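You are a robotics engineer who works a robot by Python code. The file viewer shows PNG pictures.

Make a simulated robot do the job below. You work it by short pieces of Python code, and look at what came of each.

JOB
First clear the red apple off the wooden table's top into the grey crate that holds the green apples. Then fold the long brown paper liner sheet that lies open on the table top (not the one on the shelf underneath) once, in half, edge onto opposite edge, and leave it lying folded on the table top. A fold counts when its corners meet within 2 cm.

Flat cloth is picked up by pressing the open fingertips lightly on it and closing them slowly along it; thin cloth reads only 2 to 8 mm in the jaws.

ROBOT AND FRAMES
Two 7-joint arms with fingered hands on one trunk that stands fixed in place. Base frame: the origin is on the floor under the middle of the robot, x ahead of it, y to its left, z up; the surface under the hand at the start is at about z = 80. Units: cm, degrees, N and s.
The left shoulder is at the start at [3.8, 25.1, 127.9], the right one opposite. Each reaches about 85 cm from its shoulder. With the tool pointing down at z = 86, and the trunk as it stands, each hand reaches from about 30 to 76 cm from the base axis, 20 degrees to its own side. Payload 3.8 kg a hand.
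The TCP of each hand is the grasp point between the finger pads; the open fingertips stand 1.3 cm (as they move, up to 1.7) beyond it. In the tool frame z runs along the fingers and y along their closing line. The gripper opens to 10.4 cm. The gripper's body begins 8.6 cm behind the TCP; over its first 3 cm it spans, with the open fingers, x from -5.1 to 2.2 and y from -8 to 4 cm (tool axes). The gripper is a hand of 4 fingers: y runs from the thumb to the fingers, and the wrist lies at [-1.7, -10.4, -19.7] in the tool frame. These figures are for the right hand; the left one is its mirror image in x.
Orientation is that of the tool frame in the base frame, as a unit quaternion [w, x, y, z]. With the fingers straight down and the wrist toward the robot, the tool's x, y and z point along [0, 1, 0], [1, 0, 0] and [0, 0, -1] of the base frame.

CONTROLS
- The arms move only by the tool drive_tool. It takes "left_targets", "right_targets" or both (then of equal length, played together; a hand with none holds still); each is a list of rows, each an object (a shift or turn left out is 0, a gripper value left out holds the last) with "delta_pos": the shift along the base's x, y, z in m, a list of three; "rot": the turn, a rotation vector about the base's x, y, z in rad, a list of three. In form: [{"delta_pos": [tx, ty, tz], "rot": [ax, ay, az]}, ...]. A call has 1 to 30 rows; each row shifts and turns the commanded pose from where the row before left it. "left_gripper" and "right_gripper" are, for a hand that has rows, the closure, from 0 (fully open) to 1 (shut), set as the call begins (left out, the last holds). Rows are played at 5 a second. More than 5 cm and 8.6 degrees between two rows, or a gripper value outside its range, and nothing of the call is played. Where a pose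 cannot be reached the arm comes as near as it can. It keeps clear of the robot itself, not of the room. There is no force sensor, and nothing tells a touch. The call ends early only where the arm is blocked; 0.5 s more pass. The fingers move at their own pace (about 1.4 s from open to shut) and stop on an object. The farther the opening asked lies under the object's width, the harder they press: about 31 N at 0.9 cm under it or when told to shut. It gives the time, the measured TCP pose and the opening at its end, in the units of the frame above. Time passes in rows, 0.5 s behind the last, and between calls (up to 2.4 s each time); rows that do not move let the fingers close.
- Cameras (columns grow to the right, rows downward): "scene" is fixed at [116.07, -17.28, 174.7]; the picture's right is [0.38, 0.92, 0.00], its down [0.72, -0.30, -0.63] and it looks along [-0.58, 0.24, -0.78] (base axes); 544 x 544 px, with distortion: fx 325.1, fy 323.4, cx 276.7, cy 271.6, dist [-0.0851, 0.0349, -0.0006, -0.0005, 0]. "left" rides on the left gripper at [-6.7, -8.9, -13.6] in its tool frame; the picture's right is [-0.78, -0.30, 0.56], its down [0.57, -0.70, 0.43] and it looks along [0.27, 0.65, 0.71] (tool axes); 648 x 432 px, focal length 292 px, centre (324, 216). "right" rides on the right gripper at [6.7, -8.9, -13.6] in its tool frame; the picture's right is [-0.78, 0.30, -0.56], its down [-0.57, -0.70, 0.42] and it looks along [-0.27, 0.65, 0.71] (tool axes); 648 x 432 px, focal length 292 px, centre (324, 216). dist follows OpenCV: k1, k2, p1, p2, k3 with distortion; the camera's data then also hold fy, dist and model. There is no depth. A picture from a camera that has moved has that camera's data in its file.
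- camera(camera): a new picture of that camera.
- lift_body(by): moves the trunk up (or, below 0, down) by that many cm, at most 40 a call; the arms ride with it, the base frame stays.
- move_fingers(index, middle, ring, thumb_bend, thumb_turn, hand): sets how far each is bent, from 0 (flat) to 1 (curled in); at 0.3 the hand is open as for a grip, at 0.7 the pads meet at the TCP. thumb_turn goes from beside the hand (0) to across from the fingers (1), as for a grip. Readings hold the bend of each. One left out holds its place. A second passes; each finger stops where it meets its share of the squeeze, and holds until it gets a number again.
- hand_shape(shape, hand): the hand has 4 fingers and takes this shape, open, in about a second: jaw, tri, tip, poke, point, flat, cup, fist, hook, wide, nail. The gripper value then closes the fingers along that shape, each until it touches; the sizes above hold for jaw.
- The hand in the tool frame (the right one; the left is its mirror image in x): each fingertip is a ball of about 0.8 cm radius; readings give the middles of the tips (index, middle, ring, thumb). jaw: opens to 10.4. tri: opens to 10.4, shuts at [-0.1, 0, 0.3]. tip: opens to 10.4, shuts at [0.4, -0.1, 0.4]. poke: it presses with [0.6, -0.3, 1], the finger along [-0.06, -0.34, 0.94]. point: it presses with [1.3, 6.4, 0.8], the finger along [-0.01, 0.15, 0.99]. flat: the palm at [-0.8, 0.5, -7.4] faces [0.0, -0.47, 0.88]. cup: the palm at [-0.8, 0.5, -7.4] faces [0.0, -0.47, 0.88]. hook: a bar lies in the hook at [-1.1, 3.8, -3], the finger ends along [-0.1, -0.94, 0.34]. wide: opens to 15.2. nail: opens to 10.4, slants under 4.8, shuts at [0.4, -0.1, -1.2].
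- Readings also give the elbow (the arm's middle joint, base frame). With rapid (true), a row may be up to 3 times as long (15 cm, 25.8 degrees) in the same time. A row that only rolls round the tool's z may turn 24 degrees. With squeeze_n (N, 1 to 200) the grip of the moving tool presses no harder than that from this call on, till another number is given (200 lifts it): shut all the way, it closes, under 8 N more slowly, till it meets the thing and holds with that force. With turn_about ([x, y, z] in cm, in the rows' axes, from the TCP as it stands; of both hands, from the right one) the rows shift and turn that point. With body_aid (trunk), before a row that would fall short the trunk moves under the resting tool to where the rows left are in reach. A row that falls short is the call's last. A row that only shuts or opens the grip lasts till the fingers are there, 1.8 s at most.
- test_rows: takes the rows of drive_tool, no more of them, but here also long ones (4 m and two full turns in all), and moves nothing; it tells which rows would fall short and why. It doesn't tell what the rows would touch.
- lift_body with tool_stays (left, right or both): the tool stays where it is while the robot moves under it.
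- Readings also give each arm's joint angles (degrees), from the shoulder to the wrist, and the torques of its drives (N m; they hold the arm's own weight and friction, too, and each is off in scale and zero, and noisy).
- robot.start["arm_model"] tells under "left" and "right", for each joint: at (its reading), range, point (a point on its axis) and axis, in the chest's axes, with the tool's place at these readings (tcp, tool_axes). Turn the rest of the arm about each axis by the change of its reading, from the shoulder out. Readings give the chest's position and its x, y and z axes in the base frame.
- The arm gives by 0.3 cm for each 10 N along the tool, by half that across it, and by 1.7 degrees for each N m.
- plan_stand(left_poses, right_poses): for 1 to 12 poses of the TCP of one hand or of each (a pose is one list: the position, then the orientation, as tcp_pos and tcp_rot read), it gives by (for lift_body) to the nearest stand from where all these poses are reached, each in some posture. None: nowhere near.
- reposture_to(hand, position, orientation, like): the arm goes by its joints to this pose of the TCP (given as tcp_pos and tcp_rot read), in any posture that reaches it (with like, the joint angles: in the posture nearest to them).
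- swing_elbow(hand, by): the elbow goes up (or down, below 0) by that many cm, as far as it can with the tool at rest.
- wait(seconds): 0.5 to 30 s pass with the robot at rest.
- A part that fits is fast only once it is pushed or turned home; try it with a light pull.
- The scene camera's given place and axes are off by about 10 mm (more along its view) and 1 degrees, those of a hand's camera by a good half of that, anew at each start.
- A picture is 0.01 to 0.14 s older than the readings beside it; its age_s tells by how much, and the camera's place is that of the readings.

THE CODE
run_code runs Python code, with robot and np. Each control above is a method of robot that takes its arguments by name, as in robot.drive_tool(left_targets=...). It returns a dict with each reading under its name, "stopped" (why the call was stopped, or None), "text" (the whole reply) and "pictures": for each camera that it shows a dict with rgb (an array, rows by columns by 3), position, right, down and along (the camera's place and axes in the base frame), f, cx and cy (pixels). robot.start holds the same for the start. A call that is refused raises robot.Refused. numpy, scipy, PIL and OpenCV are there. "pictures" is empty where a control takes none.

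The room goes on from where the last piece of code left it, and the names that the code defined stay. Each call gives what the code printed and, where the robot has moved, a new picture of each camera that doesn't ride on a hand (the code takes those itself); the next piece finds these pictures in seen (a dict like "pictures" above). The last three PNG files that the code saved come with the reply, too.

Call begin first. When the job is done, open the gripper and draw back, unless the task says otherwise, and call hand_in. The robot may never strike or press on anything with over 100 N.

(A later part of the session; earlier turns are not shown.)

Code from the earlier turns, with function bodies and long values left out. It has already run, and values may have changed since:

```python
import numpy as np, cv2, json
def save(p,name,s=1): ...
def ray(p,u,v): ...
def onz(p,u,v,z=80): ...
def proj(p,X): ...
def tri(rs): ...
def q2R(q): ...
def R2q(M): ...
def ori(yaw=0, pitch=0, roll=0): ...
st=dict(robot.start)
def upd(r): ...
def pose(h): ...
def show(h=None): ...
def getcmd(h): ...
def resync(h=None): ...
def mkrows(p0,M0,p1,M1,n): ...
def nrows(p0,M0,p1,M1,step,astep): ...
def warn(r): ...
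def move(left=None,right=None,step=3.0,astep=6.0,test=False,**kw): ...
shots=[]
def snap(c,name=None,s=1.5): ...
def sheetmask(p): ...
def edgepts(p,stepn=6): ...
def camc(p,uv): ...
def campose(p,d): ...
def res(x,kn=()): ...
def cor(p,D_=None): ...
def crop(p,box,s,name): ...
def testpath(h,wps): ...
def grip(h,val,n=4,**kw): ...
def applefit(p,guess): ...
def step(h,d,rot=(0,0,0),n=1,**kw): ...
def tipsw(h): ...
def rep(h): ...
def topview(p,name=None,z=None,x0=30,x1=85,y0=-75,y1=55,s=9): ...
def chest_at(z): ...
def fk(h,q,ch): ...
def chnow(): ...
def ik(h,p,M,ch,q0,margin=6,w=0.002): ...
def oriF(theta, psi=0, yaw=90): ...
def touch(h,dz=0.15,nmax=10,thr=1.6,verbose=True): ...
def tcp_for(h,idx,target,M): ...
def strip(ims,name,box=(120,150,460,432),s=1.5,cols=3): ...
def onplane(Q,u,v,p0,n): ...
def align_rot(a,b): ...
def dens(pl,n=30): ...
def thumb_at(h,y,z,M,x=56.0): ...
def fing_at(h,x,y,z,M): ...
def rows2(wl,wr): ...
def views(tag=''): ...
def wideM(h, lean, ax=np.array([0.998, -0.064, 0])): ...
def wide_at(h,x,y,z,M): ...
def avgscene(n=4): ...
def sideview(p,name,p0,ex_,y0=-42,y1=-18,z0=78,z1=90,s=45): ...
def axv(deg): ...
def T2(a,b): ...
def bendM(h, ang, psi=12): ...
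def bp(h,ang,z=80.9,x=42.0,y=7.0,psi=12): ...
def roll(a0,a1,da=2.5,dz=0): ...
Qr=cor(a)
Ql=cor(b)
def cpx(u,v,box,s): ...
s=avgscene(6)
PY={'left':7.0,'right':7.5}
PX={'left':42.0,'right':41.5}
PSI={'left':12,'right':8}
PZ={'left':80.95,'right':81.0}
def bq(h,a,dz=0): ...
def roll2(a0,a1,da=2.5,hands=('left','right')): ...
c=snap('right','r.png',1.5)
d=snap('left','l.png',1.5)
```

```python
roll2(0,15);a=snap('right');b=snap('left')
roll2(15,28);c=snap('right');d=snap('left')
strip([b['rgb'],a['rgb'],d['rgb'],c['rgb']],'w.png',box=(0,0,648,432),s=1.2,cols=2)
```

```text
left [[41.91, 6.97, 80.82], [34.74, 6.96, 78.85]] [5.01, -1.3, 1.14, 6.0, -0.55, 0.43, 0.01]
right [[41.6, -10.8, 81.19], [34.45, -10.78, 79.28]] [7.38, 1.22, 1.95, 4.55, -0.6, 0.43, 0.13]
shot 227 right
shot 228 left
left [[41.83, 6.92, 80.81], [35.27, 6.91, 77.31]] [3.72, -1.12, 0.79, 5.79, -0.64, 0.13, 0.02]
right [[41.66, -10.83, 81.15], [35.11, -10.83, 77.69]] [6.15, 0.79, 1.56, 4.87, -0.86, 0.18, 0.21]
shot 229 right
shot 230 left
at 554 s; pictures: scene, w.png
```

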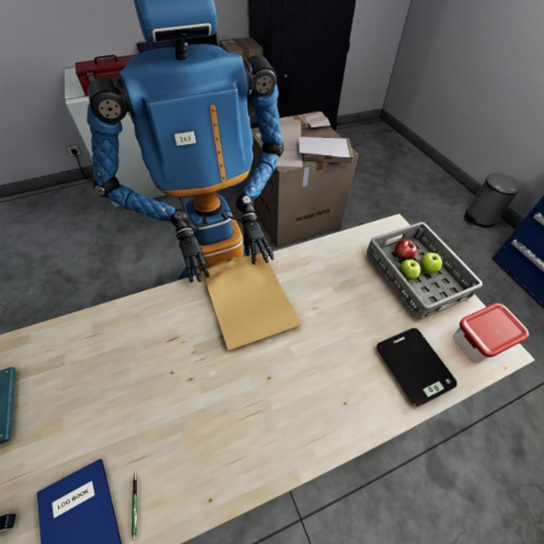

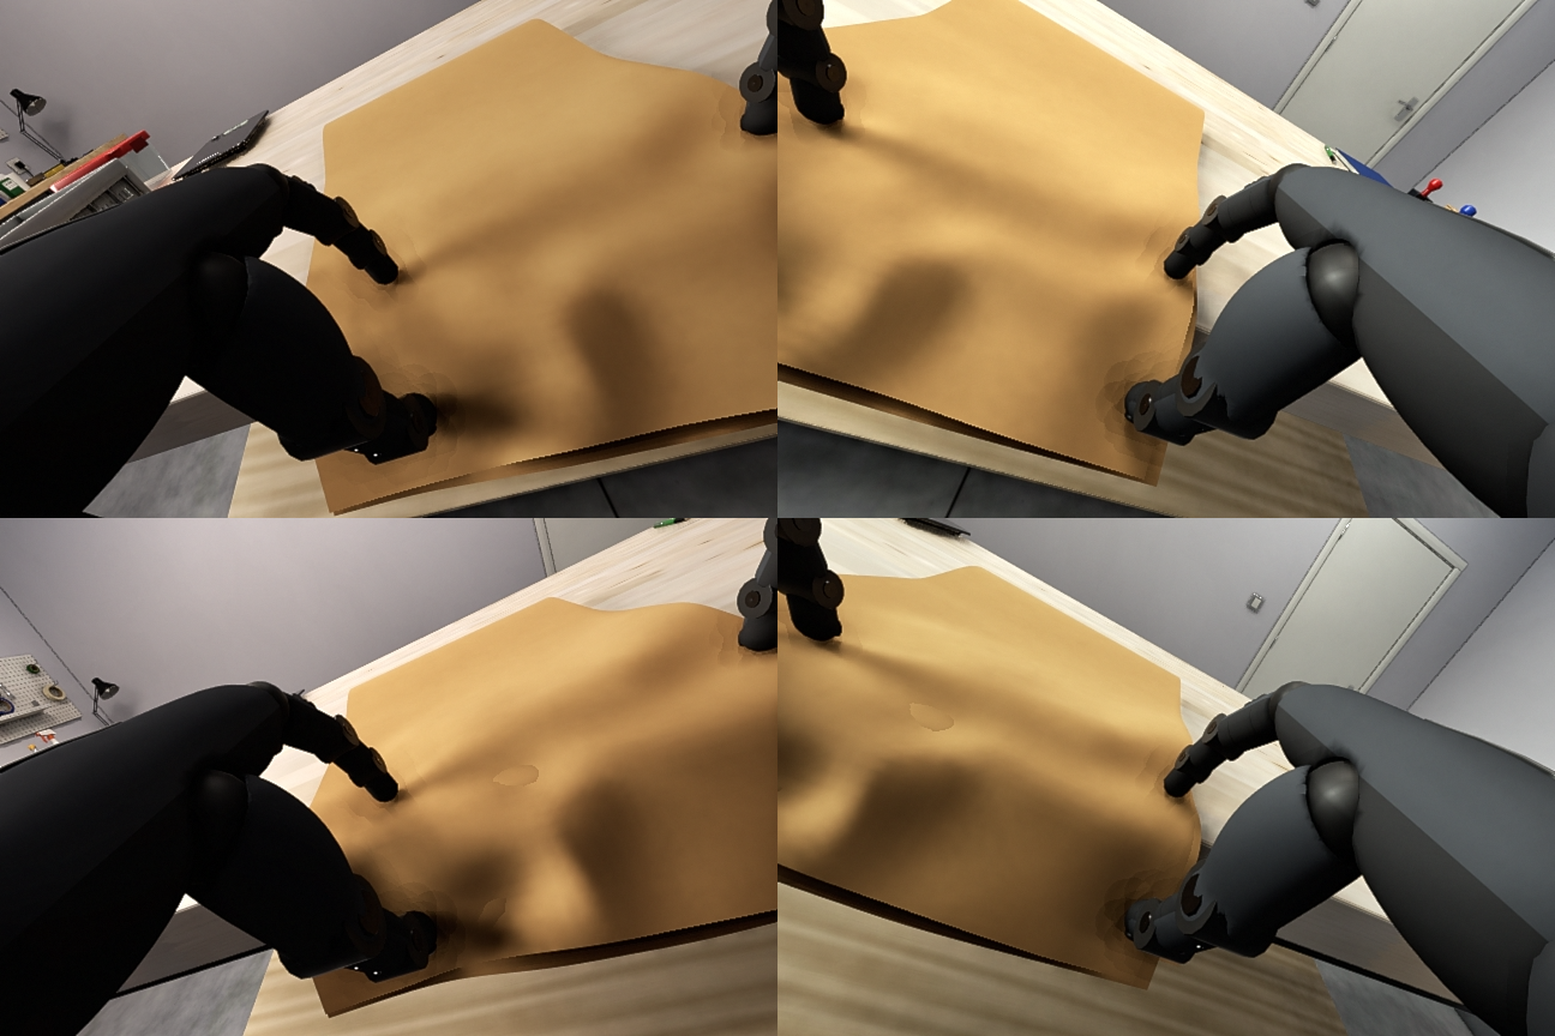

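```python
PZ['right']=80.9
roll2(28,39);a=snap('right');b=snap('left')
roll2(39,0)
pl,Ml=pose('left');pr,Mr=pose('right')
move(left=(pl+[0,0,3],Ml),right=(pr+[0,0,3],Mr),step=0.5)
move(left=(pl+[0,0,10],Ml),right=(pr+[0,0,10],Mr),step=2)
strip([b['rgb'],a['rgb']],'w.png',box=(0,0,648,432),s=1.2,cols=2)
def look(x=38):
    global Qr,Ql
    move(left=([x,27,93],None),right=([x,-27,93],None))
    move(left=([x,27,93],ori(-62,26)),right=([x,-27,93],ori(62,26)))
    move(left=([x,27,88],ori(-62,30)),right=([x,-27,88],ori(62,30)))
    a=snap('right');b=snap('left');Qr=cor(a);Ql=cor(b);return a,b
a,b=look()
crop(a,(140,80,390,280),4,'r.png');crop(b,(270,70,520,280),4,'l.png')
```

```text
left [[41.89, 7.06, 80.91], [36.12, 7.0, 76.12]] [2.71, -0.84, 0.78, 5.95, -0.7, -0.28, 0.04]
right [[41.4, -10.88, 81.12], [35.65, -10.87, 76.46]] [5.89, 0.43, 1.31, 5.06, -0.61, -0.05, 0.05]
shot 231 right
shot 232 left
left [[41.97, 7.1, 80.94], [34.47, 7.03, 80.87]] [6.1, -0.84, 1.5, 5.83, -0.36, 0.43, 0.01]
right [[41.46, -10.83, 81.1], [34.05, -10.81, 81.07]] [8.83, 0.86, 2.44, 5.14, -0.59, 0.52, 0.16]
  ! left joints allow a turn about the tool's z of: [80.0, -40.0]
  ! right joints allow a turn about the tool's z of: [60.0, -270.0]
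left at [38.15  7.64 84.03] err [ 0.    0.03 -0.07] ang 0.1 gap 5.95
right at [ 37.84 -11.38  84.34] err [ 0.09 -0.01  0.01] ang 0.0 gap 6.0
  ! left joints allow a turn about the tool's z of: [270.0, -40.0]
  ! right joints allow a turn about the tool's z of: [50.0, -270.0]
left at [38.02  7.57 91.21] err [-0.13 -0.04  0.11] ang 0.1 gap 5.95
right at [ 37.76 -11.36  91.15] err [ 0.01  0.01 -0.18] ang 0.0 gap 6.0
  ! left joints allow a turn about the tool's z of: [230.0, -60.0]
  ! right joints allow a turn about the tool's z of: [50.0, -240.0]
left at [37.99 26.93 92.91] err [-0.01 -0.07 -0.09] ang 0.3 gap 5.95
right at [ 38.07 -26.86  93.23] err [0.07 0.14 0.23] ang 0.1 gap 6.0
  ! left joints allow a turn about the tool's z of: [160.0, -60.0]
  ! right joints allow a turn about the tool's z of: [20.0, -160.0]
left at [38.06 27.14 93.04] err [0.06 0.14 0.04] ang 0.2 gap 5.95
right at [ 38.01 -27.    93.05] err [0.01 0.   0.05] ang 0.4 gap 6.0
  ! left joints allow a turn about the tool's z of: [150.0, -80.0]
  ! right joints allow a turn about the tool's z of: [30.0, -150.0]
left at [38.06 26.98 87.92] err [ 0.06 -0.02 -0.08] ang 0.4 gap 5.95
right at [ 37.88 -27.12  88.07] err [-0.12 -0.12  0.07] ang 0.7 gap 6.0
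shot 233 right
shot 234 left
at 570 s; pictures: scene, w.png, r.png, l.png
```

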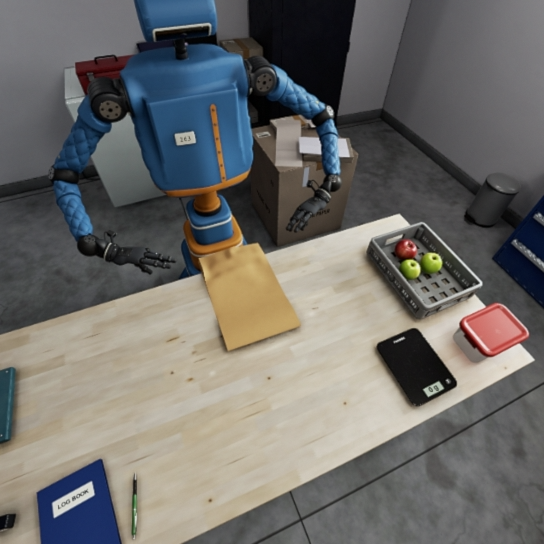

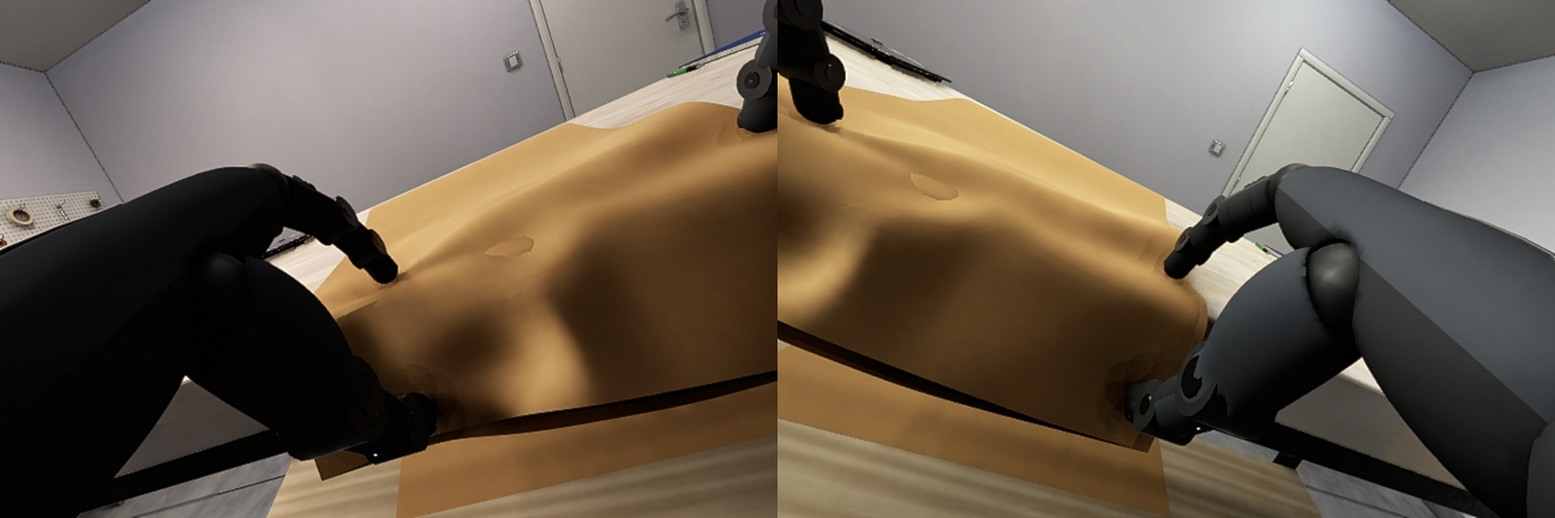

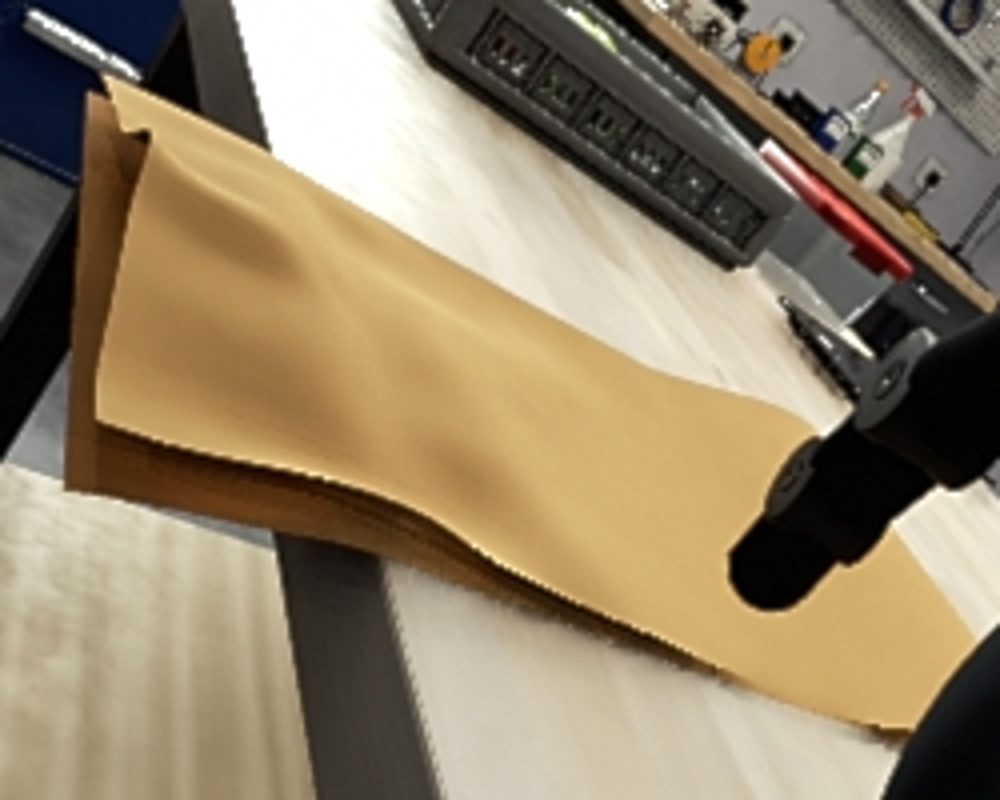

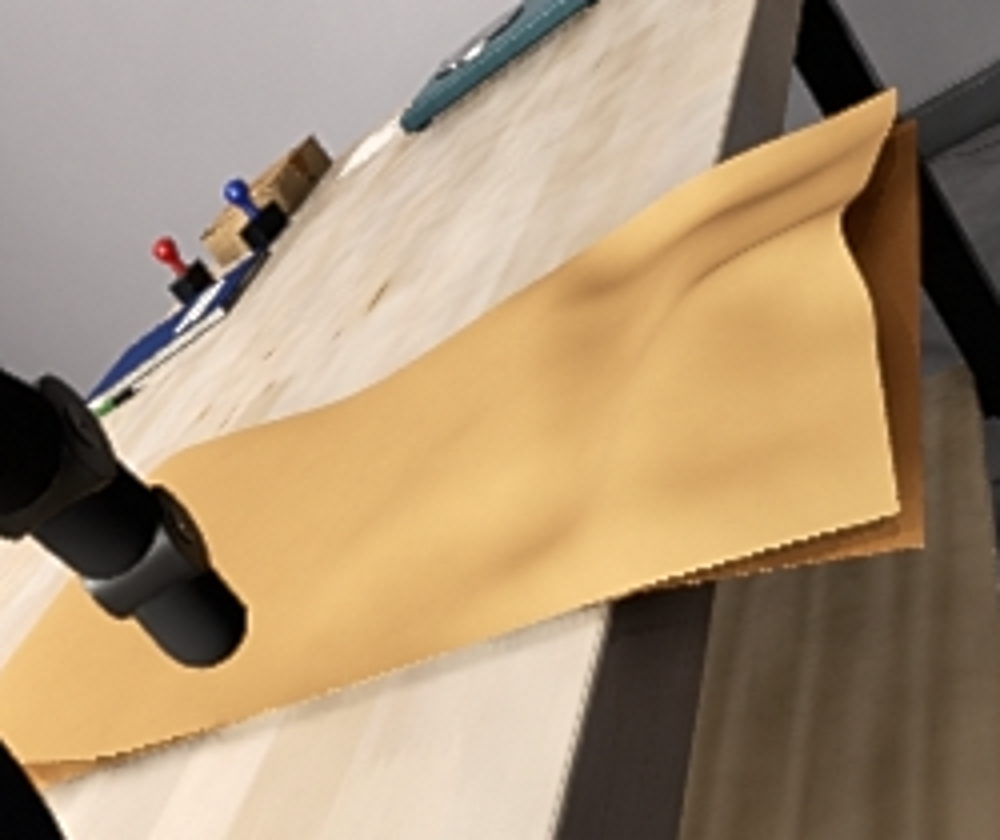

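```python
def T4(a,b,br=(140,80),bl=(270,70),s=4): 
    p,e=tri([ray(Qr,*cpx(*a,br,s)),ray(Ql,*cpx(*b,bl,s))]);return p,e
RT=T4((97,419),(895,88));RB=T4((65,489),(916,121));LT=T4((104,74),(899,513));LB=T4((86,91),(923,546));C=T4((150,135),(841,212))
for n,v in zip('RT RB LT LB C'.split(),(RT,RB,LT,LB,C)): print(n,v)
print(np.linalg.norm(RT[0]-RB[0]),np.linalg.norm(LT[0]-LB[0]))
for uv in [(97,419),(200,452),(300,472),(380,495),(450,530),(520,572),(620,620),(750,688)]:
    u,v=cpx(*uv,(140,80),4);o,d=ray(Qr,u,v)
    print(uv,[(o+d*(y-o[1])/d[1]).round(1).tolist() for y in (-12.3,)])
```

```text
RT (array([ 31.82, -11.85,  80.26]), [0.07, 0.07])
RB (array([ 31.84, -12.44,  78.64]), [0.05, 0.05])
LT (array([32.38, 12.41, 79.62]), [0.01, 0.01])
LB (array([32.23, 12.54, 78.69]), [0.08, 0.08])
C (array([32.54,  1.5 , 82.12]), [0.06, 0.06])
1.7329763236836235 0.9474435923538007
(97, 419) [[31.6, -12.3, 80.5]]
(200, 452) [[33.8, -12.3, 80.6]]
(300, 472) [[36.1, -12.3, 81.1]]
(380, 495) [[38.1, -12.3, 81.3]]
(450, 530) [[40.3, -12.3, 81.1]]
(520, 572) [[43.0, -12.3, 80.6]]
(620, 620) [[47.0, -12.3, 80.3]]
(750, 688) [[53.7, -12.3, 79.5]]
at 570 s; pictures: none, as the robot has not moved
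```

```python
for h,sg in (('left',1),('right',-1)):
    A=bp(h,0,80.9,56,7.5,12);B=bp(h,0,80.9,69,7.5,12)
    testpath(h,[([38,27*sg,94],ori(-62*sg,26)),([42,20*sg,94],A[1]),(A[0]+[0,0,6],A[1]),A,B,(B[0]+[0,0,6],B[1])])
```

```text
every row is in reach
left fingertips at the last pose, as now bent (base frame): [[69.0, 7.5, 87.1], [75.5, 11.1, 89.0], [74.2, 13.7, 88.8], [61.6, 7.5, 87.0]]
every row is in reach
right fingertips at the last pose, as now bent (base frame): [[69.0, -7.5, 86.7], [75.6, -11.1, 88.4], [74.5, -13.8, 88.5], [61.6, -7.5, 86.7]]
at 570 s; pictures: scene
```

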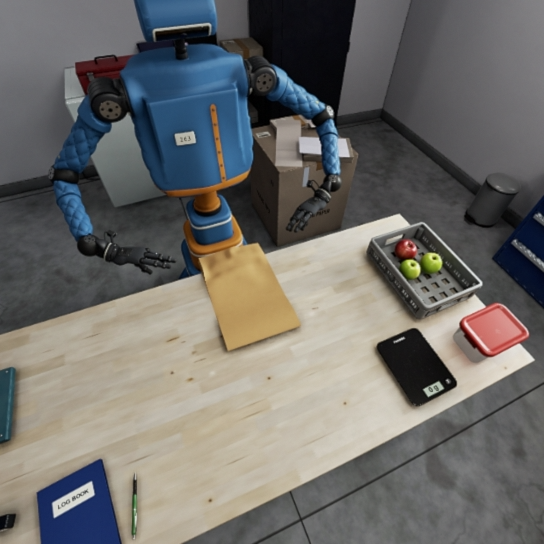

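```python
AL=bp('left',0,80.9,56,8,12);AR=bp('right',0,80.9,56,8,12)
move(left=([38,27,94],ori(-62,26)),right=([38,-27,94],ori(62,26)))
move(left=([42,20,94],AL[1]),right=([42,-20,94],AR[1]))
move(left=(AL[0]+[0,0,4],AL[1]),right=(AR[0]+[0,0,4],AR[1]))
move(left=(AL[0]+[0,0,0.6],AL[1]),right=(AR[0]+[0,0,0.6],AR[1]),step=0.7)
for h in ('left','right'):
    print(h,touch(h,dz=0.12,nmax=9,thr=1.3))
c=snap('right');d=snap('left')
strip([d['rgb'],c['rgb']],'w.png',box=(0,0,648,432),s=1.2,cols=2)
```

```text
! left joints allow a turn about the tool's z of: [160.0, -60.0]
  ! right joints allow a turn about the tool's z of: [20.0, -160.0]
left at [37.9  26.99 94.24] err [-0.1  -0.01  0.24] ang 0.5 gap 5.95
right at [ 37.94 -26.97  93.88] err [-0.06  0.03 -0.12] ang 0.5 gap 6.0
  ! left joints allow a turn about the tool's z of: [240.0, -50.0]
  ! right joints allow a turn about the tool's z of: [50.0, -240.0]
left at [42.17 19.97 93.83] err [ 0.17 -0.03 -0.17] ang 0.2 gap 5.95
right at [ 41.96 -19.77  94.05] err [-0.04  0.23  0.05] ang 0.2 gap 6.0
  ! left joints allow a turn about the tool's z of: [130.0, -110.0]
  ! right joints allow a turn about the tool's z of: [70.0, -120.0]
left at [52.29  8.53 85.23] err [ 0.02 -0.04  0.07] ang 0.3 gap 5.95
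right at [52.38 -8.84 85.09] err [ 0.08 -0.27 -0.02] ang 0.2 gap 6.0
  ! left joints allow a turn about the tool's z of: [50.0, -100.0]
  ! right joints allow a turn about the tool's z of: [60.0, -110.0]
left at [52.32  8.66 81.7 ] err [ 0.05  0.09 -0.06] ang 0.3 gap 5.95
right at [52.35 -8.52 81.74] err [0.05 0.05 0.03] ang 0.2 gap 6.0
[52.12  8.57 81.48] tipz [81.24 83.28 83.05 81.2 ] gap 5.95 bend [0.48, 0.0, 0.0, 0.42, 1.0] tq [11.77, -1.71, 3.2, 6.13, -0.53, 0.62, 0.08]
[52.16  8.66 81.43] tipz [81.18 83.2  82.98 81.16] gap 5.95 bend [0.48, 0.0, 0.0, 0.42, 1.0] tq [11.99, -1.5, 3.08, 6.0, -0.37, 0.55, 0.02]
[52.38  8.61 81.37] tipz [81.12 83.14 82.92 81.1 ] gap 5.98 bend [0.48, 0.0, 0.0, 0.42, 1.0] tq [12.29, -1.81, 2.74, 5.53, -0.42, 0.7, 0.03]
[52.39  8.61 81.36] tipz [81.11 83.13 82.91 81.09] gap 5.94 bend [0.48, 0.0, 0.0, 0.42, 1.0] tq [11.45, -1.13, 2.84, 4.78, -0.27, 0.65, -0.02]
[52.37  8.66 81.34] tipz [81.09 83.09 82.87 81.08] gap 5.95 bend [0.48, 0.0, 0.0, 0.42, 1.0] tq [9.93, -0.4, 2.66, 4.77, -0.29, 0.29, -0.07]
left True
[52.43 -8.53 81.44] tipz [81.22 82.83 82.94 81.25] gap 6.0 bend [0.48, 0.0, 0.0, 0.42, 1.0] tq [17.22, -1.02, 2.25, 4.51, -0.39, 0.7, 0.1]
[52.23 -8.33 81.33] tipz [81.11 82.72 82.83 81.14] gap 6.0 bend [0.48, 0.0, 0.0, 0.42, 1.0] tq [17.03, -1.37, 2.4, 5.08, -0.33, 0.63, 0.12]
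[52.2  -8.37 81.29] tipz [81.07 82.68 82.79 81.1 ] gap 6.0 bend [0.48, 0.0, 0.0, 0.42, 1.0] tq [18.07, -1.35, 2.36, 4.9, -0.23, 0.66, 0.08]
[52.29 -8.37 81.15] tipz [80.93 82.54 82.65 80.96] gap 6.0 bend [0.48, 0.0, 0.0, 0.42, 1.0] tq [15.02, -0.05, 2.01, 4.5, -0.29, 0.56, 0.04]
right True
shot 235 right
shot 236 left
at 585 s; pictures: scene, w.png
```

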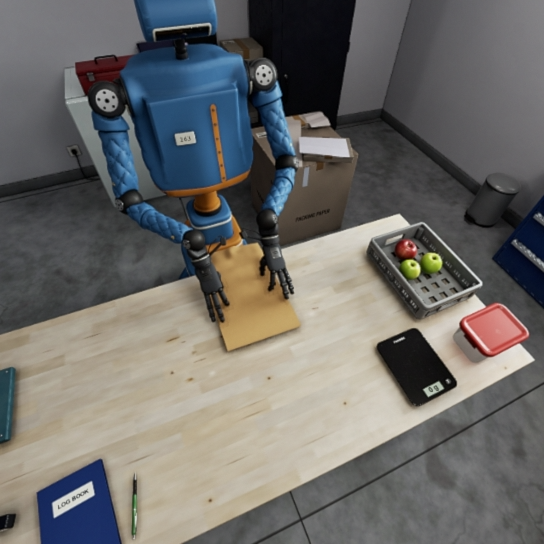

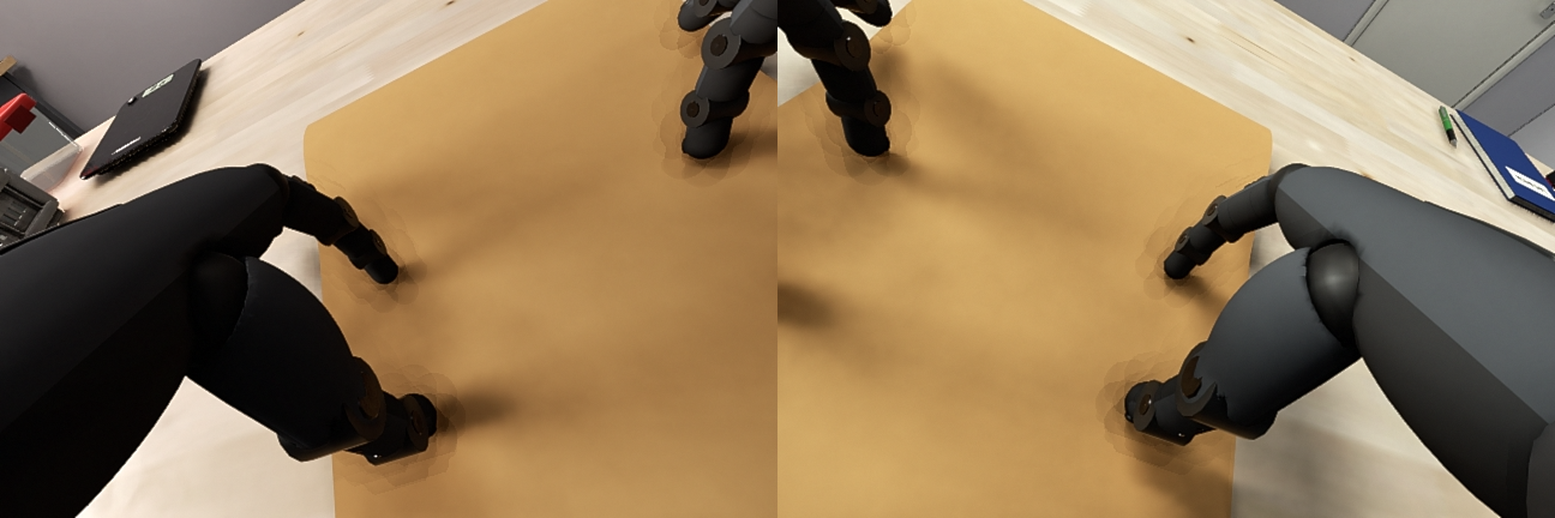

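```python
def both(d,n):
    rows=[{'delta_pos':[float(v)/100/n for v in d]}]*n
    r=upd(robot.drive_tool(left_targets=rows,right_targets=rows))
    if 'reach' in r['text'] or r.get('stopped'): warn(r)
    rep('left');rep('right')
ims=[]
both([4,0,0],8);ims+=[snap('left')['rgb'],snap('right')['rgb']]
strip(ims,'w.png',box=(0,0,648,432),s=1.2,cols=2)
s=snap('scene');crop(s,(170,200,350,380),5,'s.png')
```

```text
[56.08  8.5  81.33] tipz [81.05 83.01 82.8  81.06] gap 6.24 bend [0.48, 0.0, 0.0, 0.43, 0.99] tq [11.68, -0.43, 2.8, 3.92, -0.73, 0.54, -0.02]
[56.21 -8.35 81.18] tipz [80.96 82.57 82.68 80.96] gap 6.02 bend [0.48, 0.0, 0.0, 0.42, 0.99] tq [18.81, -1.0, 2.68, 3.53, -0.28, 0.6, 0.03]
shot 237 left
shot 238 right
shot 239 scene
at 587 s; pictures: scene, w.png, s.png
```

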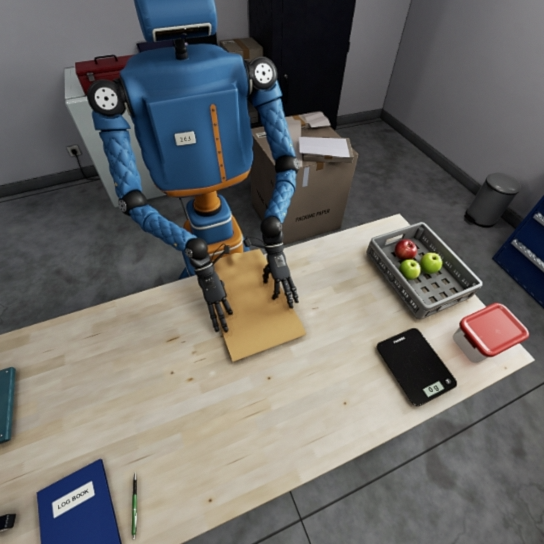

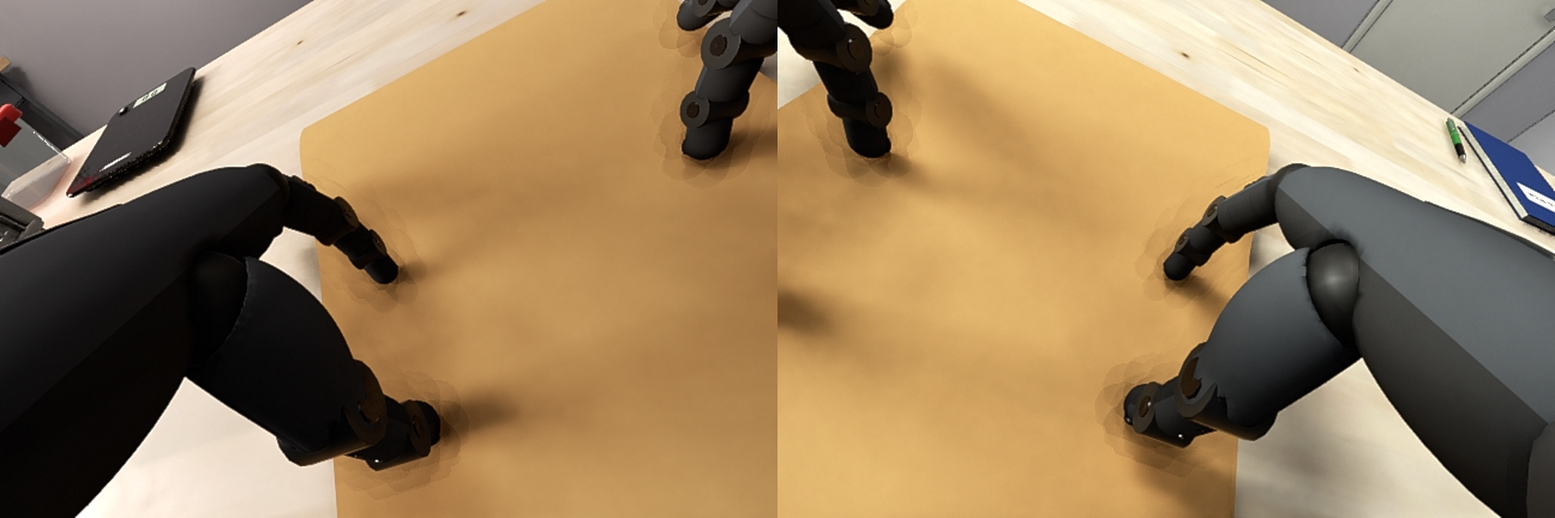

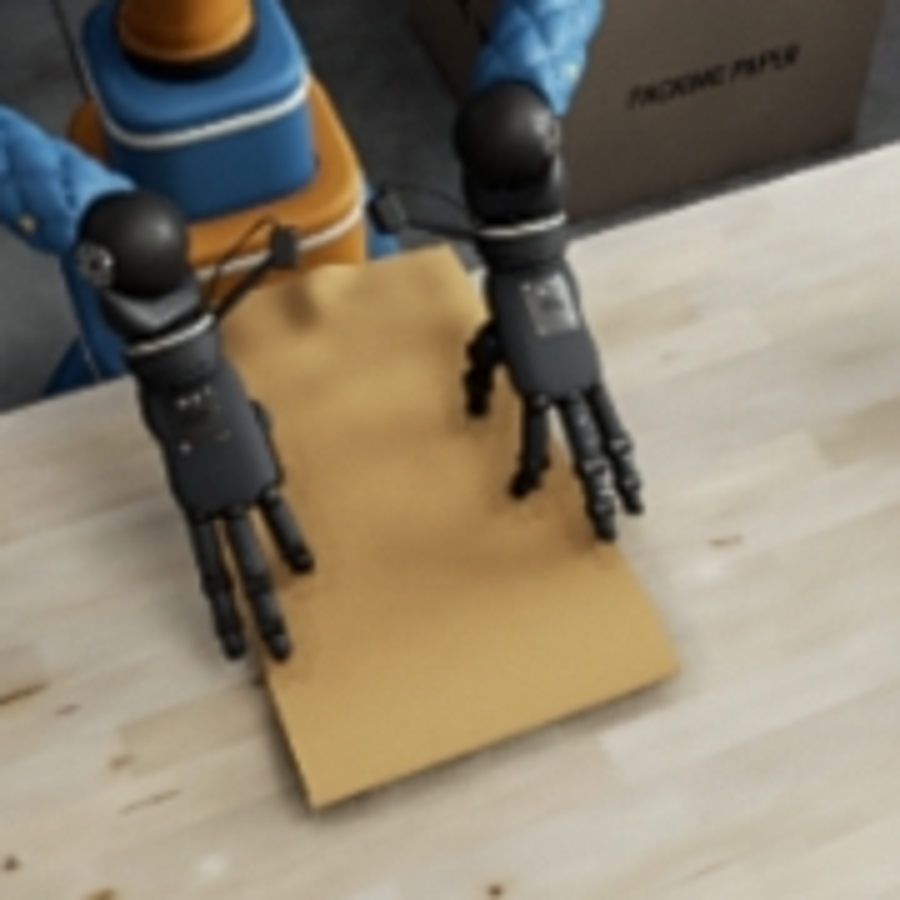

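```python
both([4.5,0,0],9);both([4.5,0,0],9)
w=[snap('left')['rgb'],snap('right')['rgb']]
both([0,0,2],5);both([0,0,8],4)
strip(w,'w.png',box=(0,0,648,432),s=1.2,cols=2)
a,b=look(48)
save(a,'r.png',1.5);save(b,'l.png',1.5)
```

```text
[60.66  8.58 81.22] tipz [80.94 82.9  82.69 80.95] gap 6.24 bend [0.48, 0.0, 0.0, 0.43, 0.99] tq [13.57, -1.61, 2.22, 3.64, -0.64, 0.63, 0.02]
[60.75 -8.41 81.28] tipz [81.03 82.67 82.78 81.06] gap 6.02 bend [0.48, 0.0, 0.0, 0.42, 0.99] tq [21.25, -1.5, 2.18, 3.85, -0.27, 0.59, 0.04]
[65.29  8.42 81.41] tipz [81.15 83.15 82.93 81.06] gap 6.24 bend [0.48, 0.0, 0.0, 0.43, 1.0] tq [15.81, -1.59, 1.51, 4.67, -0.43, 0.72, 0.04]
[65.4  -8.5  81.33] tipz [81.08 82.72 82.83 81.11] gap 6.02 bend [0.49, 0.0, 0.0, 0.42, 0.99] tq [21.3, -1.32, 1.38, 4.02, -0.19, 0.48, 0.07]
shot 240 left
shot 241 right
[65.43  8.59 83.12] tipz [82.87 84.87 84.66 82.79] gap 5.97 bend [0.48, 0.0, 0.0, 0.42, 1.0] tq [17.76, -2.49, 2.44, 5.42, -0.23, 0.81, 0.08]
[65.36 -8.44 83.01] tipz [82.77 84.4  84.51 82.82] gap 5.95 bend [0.48, 0.0, 0.0, 0.42, 1.0] tq [24.57, -0.96, 2.02, 4.69, -0.23, 0.68, 0.12]
[65.28  8.47 91.09] tipz [90.84 92.84 92.63 90.76] gap 5.97 bend [0.48, 0.0, 0.0, 0.42, 1.0] tq [18.0, -2.07, 3.44, 5.55, -0.34, 0.8, 0.04]
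[65.29 -8.53 91.16] tipz [90.92 92.55 92.66 90.97] gap 5.95 bend [0.48, 0.0, 0.0, 0.42, 1.0] tq [25.54, -1.6, 2.77, 4.66, -0.13, 0.7, 0.04]
  ! left joints allow a turn about the tool's z of: [210.0, -70.0]
  ! right joints allow a turn about the tool's z of: [60.0, -210.0]
left at [48.12 27.18 92.95] err [ 0.12  0.18 -0.05] ang 0.0 gap 5.97
right at [ 47.88 -27.07  92.76] err [-0.12 -0.07 -0.24] ang 0.3 gap 5.95
  ! left joints allow a turn about the tool's z of: [130.0, -20.0]
  ! right joints allow a turn about the tool's z of: [30.0, -130.0]
left at [47.92 27.02 92.81] err [-0.08  0.02 -0.19] ang 0.3 gap 5.97
right at [ 48.04 -26.9   92.92] err [ 0.04  0.1  -0.08] ang 0.3 gap 5.95
  ! left joints allow a turn about the tool's z of: [120.0, -40.0]
  ! right joints allow a turn about the tool's z of: [30.0, -120.0]
left at [48.1  26.96 88.03] err [ 0.1  -0.04  0.03] ang 0.4 gap 5.97
right at [ 48.09 -26.95  88.2 ] err [0.09 0.05 0.2 ] ang 0.1 gap 5.95
shot 242 right
shot 243 left
at 602 s; pictures: scene, w.png, r.png, l.png
```

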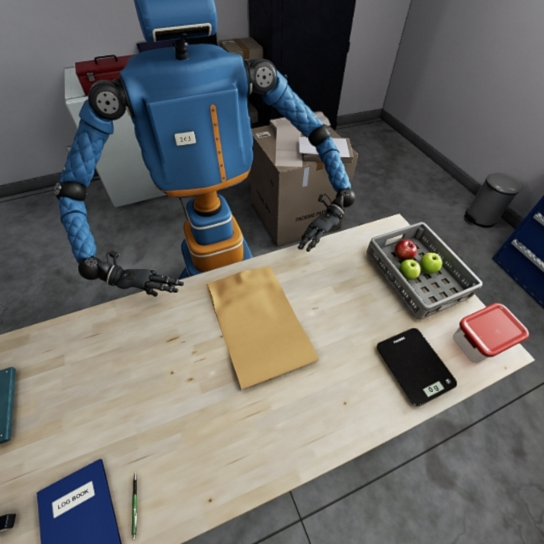

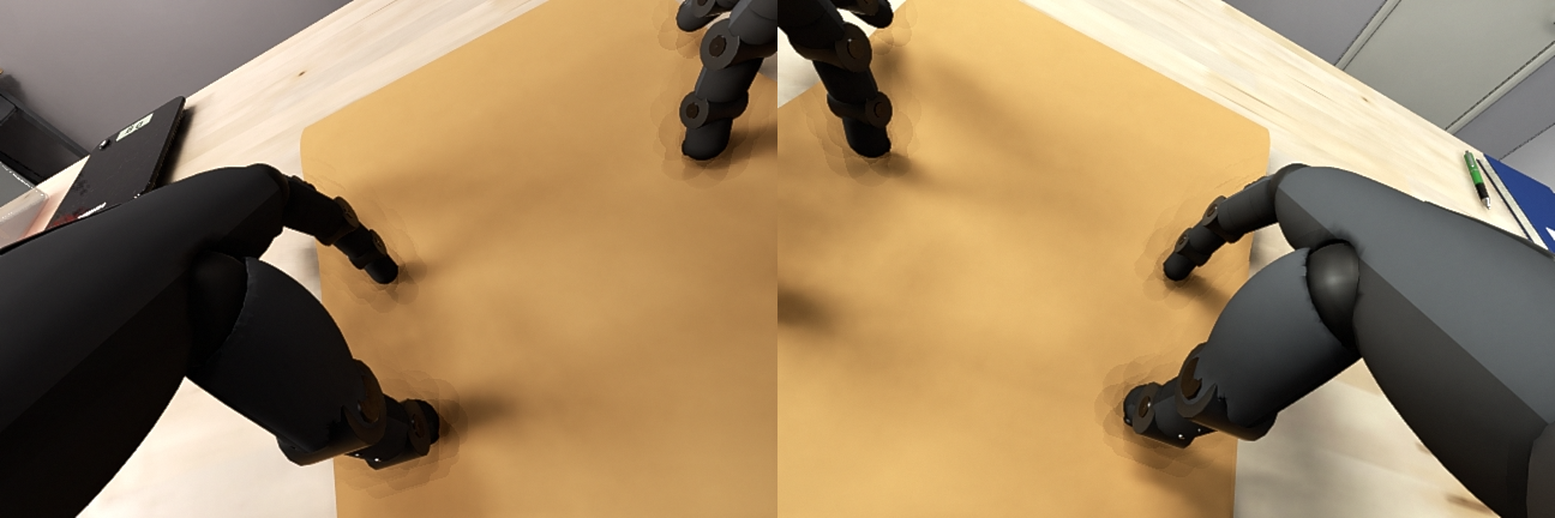

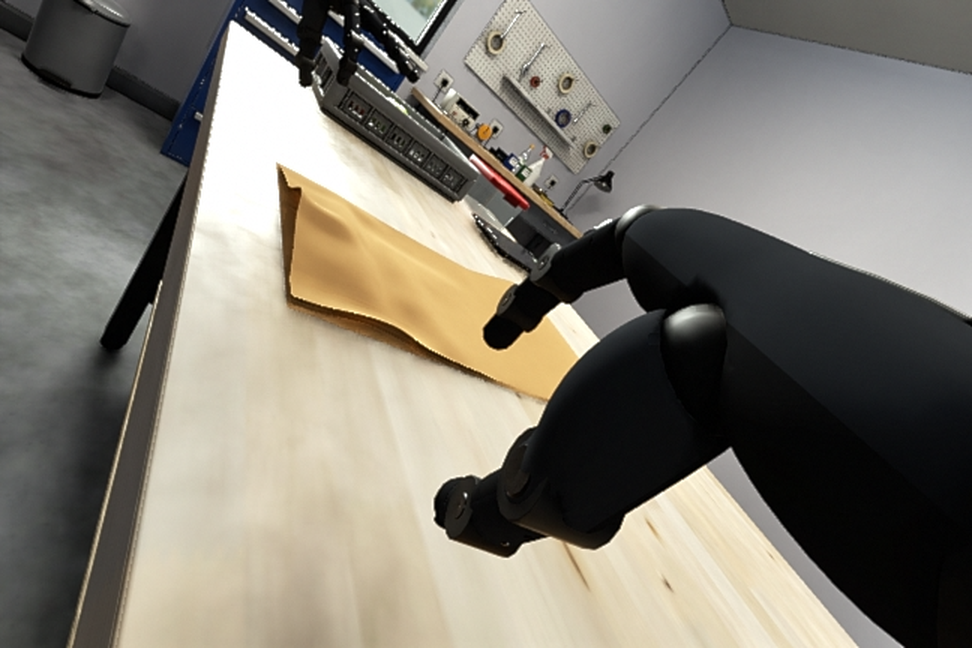

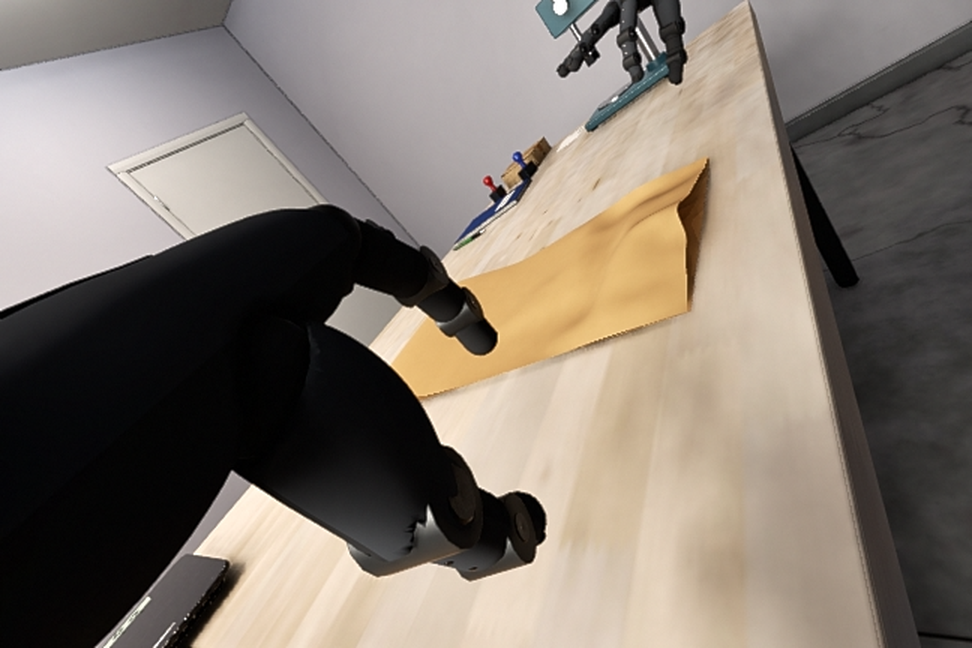

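```python
crop(shots[242],(165,95,285,235),7,'r.png');crop(shots[243],(380,90,500,230),7,'l.png')
```

```text
at 602 s; pictures: r.png, l.png
```

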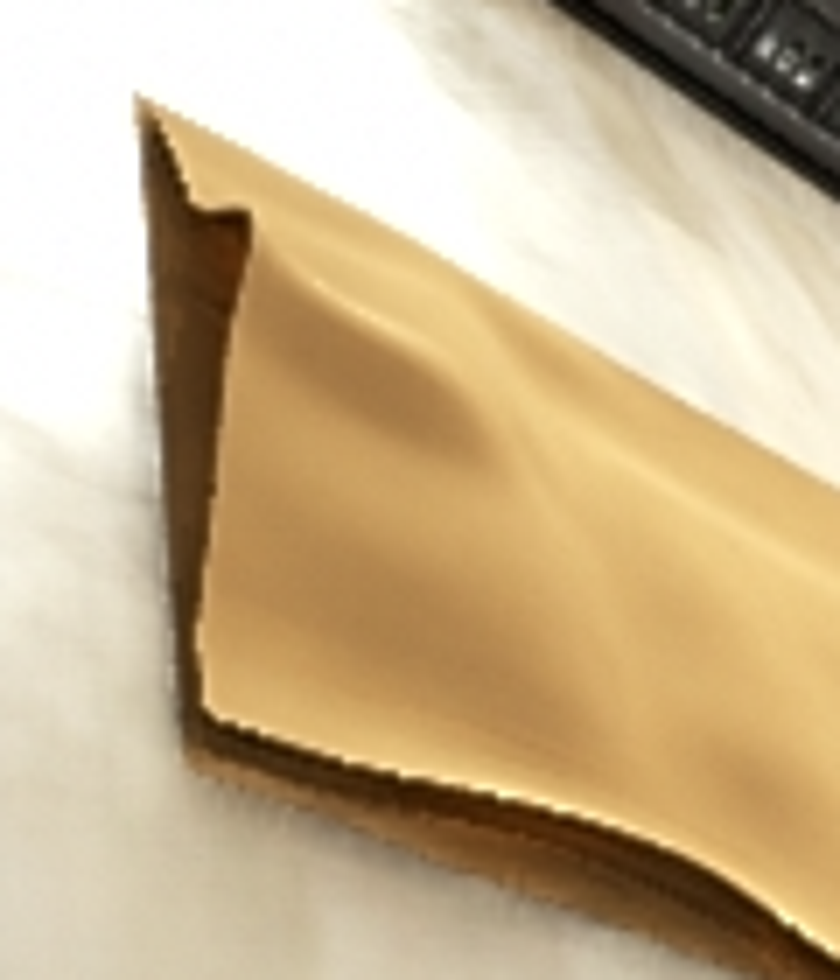

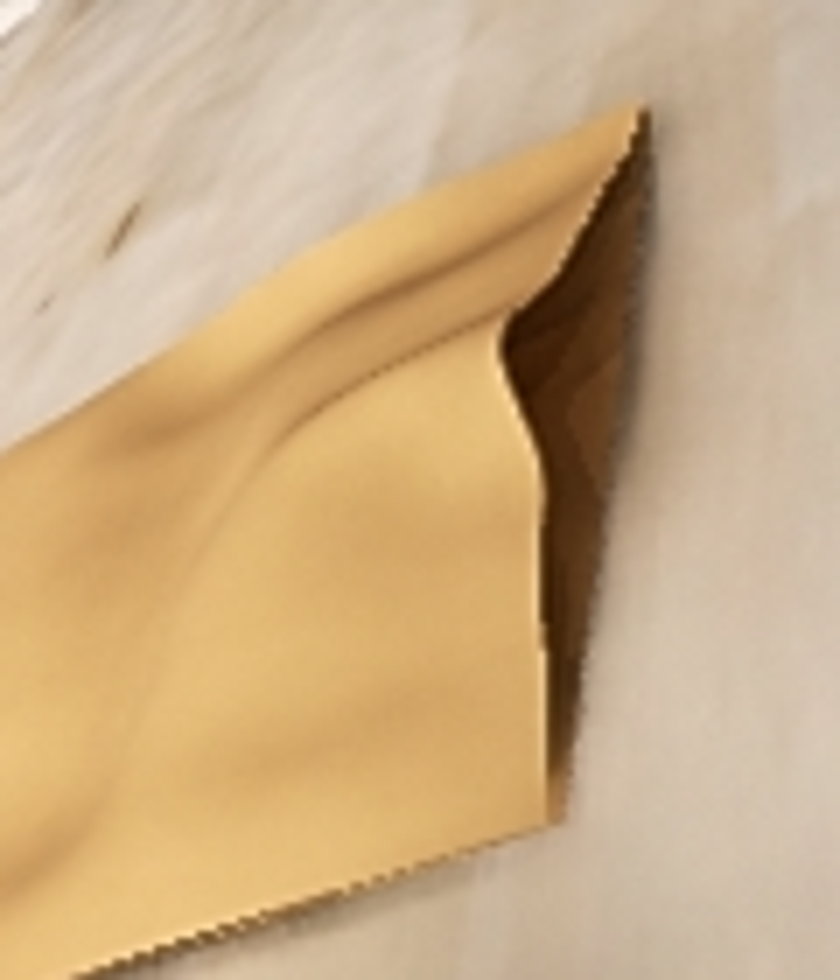

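```python
k=dict(br=(165,95),bl=(380,90),s=7)
RT=T4((205,714),(643,99),**k);RB=T4((186,770),(652,106),**k);LT=T4((138,92),(546,820),**k);LB=T4((134,95),(566,820),**k);C=T4((252,212),(500,335),**k)
for n,v in zip('RT RB LT LB C'.split(),(RT,RB,LT,LB,C)): print(n,v)
print(np.linalg.norm(RT[0]-RB[0]),np.linalg.norm(LT[0]-LB[0]))
testpath('right',[([68,-27,88],ori(62,30))]);testpath('left',[([68,27,88],ori(-62,30))])
```

```text
RT (array([ 44.75, -11.89,  80.38]), [0.03, 0.03])
RB (array([ 44.75, -12.58,  79.91]), [0.02, 0.02])
LT (array([45.24, 12.36, 80.07]), [0.02, 0.02])
LB (array([45.12, 12.27, 79.95]), [0.06, 0.06])
C (array([45.6 ,  1.83, 82.4 ]), [0.03, 0.03])
0.8328835131942316 0.18646105811210348
right hand would fall short: row 1 (row 1: the arm is stretched; short by 7.2 cm and 0.0 degrees; the last pose is in reach with the trunk moved by -20.0 cm; with body_aid the robot looks for a place from which the rows are in reach)
right fingertips at the last pose, as now bent (base frame): [[68.7, -23.6, 89.4], [72.8, -20.2, 94.9], [74.9, -22.4, 95.2], [66.5, -29.8, 85.8]]
left hand would fall short: row 1 (row 1: the arm is stretched; short by 7.0 cm and 0.0 degrees; the last pose is in reach with the trunk moved by -20.0 cm; with body_aid the robot looks for a place from which the rows are in reach)
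left fingertips at the last pose, as now bent (base frame): [[68.5, 23.7, 89.5], [72.6, 20.4, 95.1], [74.6, 22.5, 95.0], [66.4, 29.8, 86.0]]
at 602 s; pictures: scene
```

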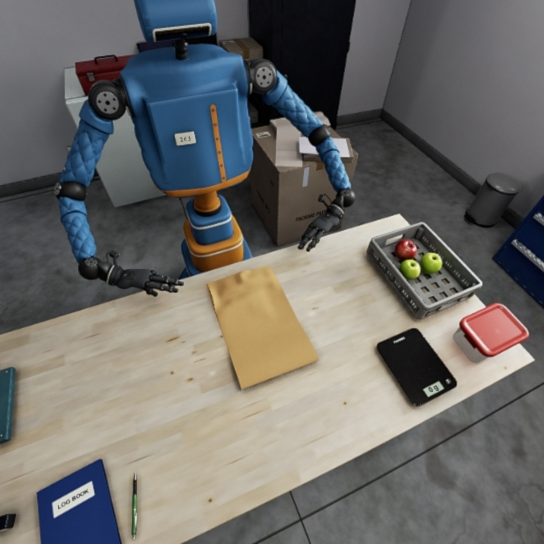

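```python
for h,sg in (('left',1),('right',-1)):
    testpath(h,[([60,27*sg,90],ori(-20*sg,35))])
```

```text
every row is in reach
left fingertips at the last pose, as now bent (base frame): [[62.4, 25.0, 91.8], [67.2, 25.5, 97.8], [67.3, 28.5, 97.6], [57.1, 28.0, 87.7]]
every row is in reach
right fingertips at the last pose, as now bent (base frame): [[62.6, -25.0, 91.7], [67.5, -25.4, 97.6], [67.5, -28.4, 97.8], [57.2, -28.0, 87.6]]
at 602 s; pictures: scene
```

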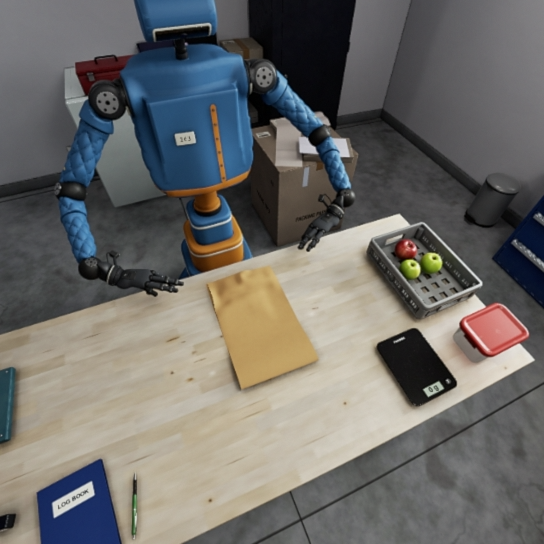

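```python
move(left=([60,27,90],ori(-20,35)),right=([60,-27,90],ori(20,35)))
a=snap('right','r.png',1.5);b=snap('left','l.png',1.5);Qr=cor(a);Ql=cor(b)
s=avgscene(5);crop(s,(190,250,340,400),6,'s.png')
```

```text
! left joints allow a turn about the tool's z of: [0.0, -350.0]
  ! right joints allow a turn about the tool's z of: [30.0, 0.0]
left at [59.75 27.03 90.1 ] err [-0.25  0.03  0.1 ] ang 0.1 gap 5.97
right at [ 60.03 -27.14  89.88] err [ 0.03 -0.14 -0.12] ang 0.2 gap 5.95
shot 244 right
shot 245 left
at 605 s; pictures: scene, r.png, l.png, s.png
```

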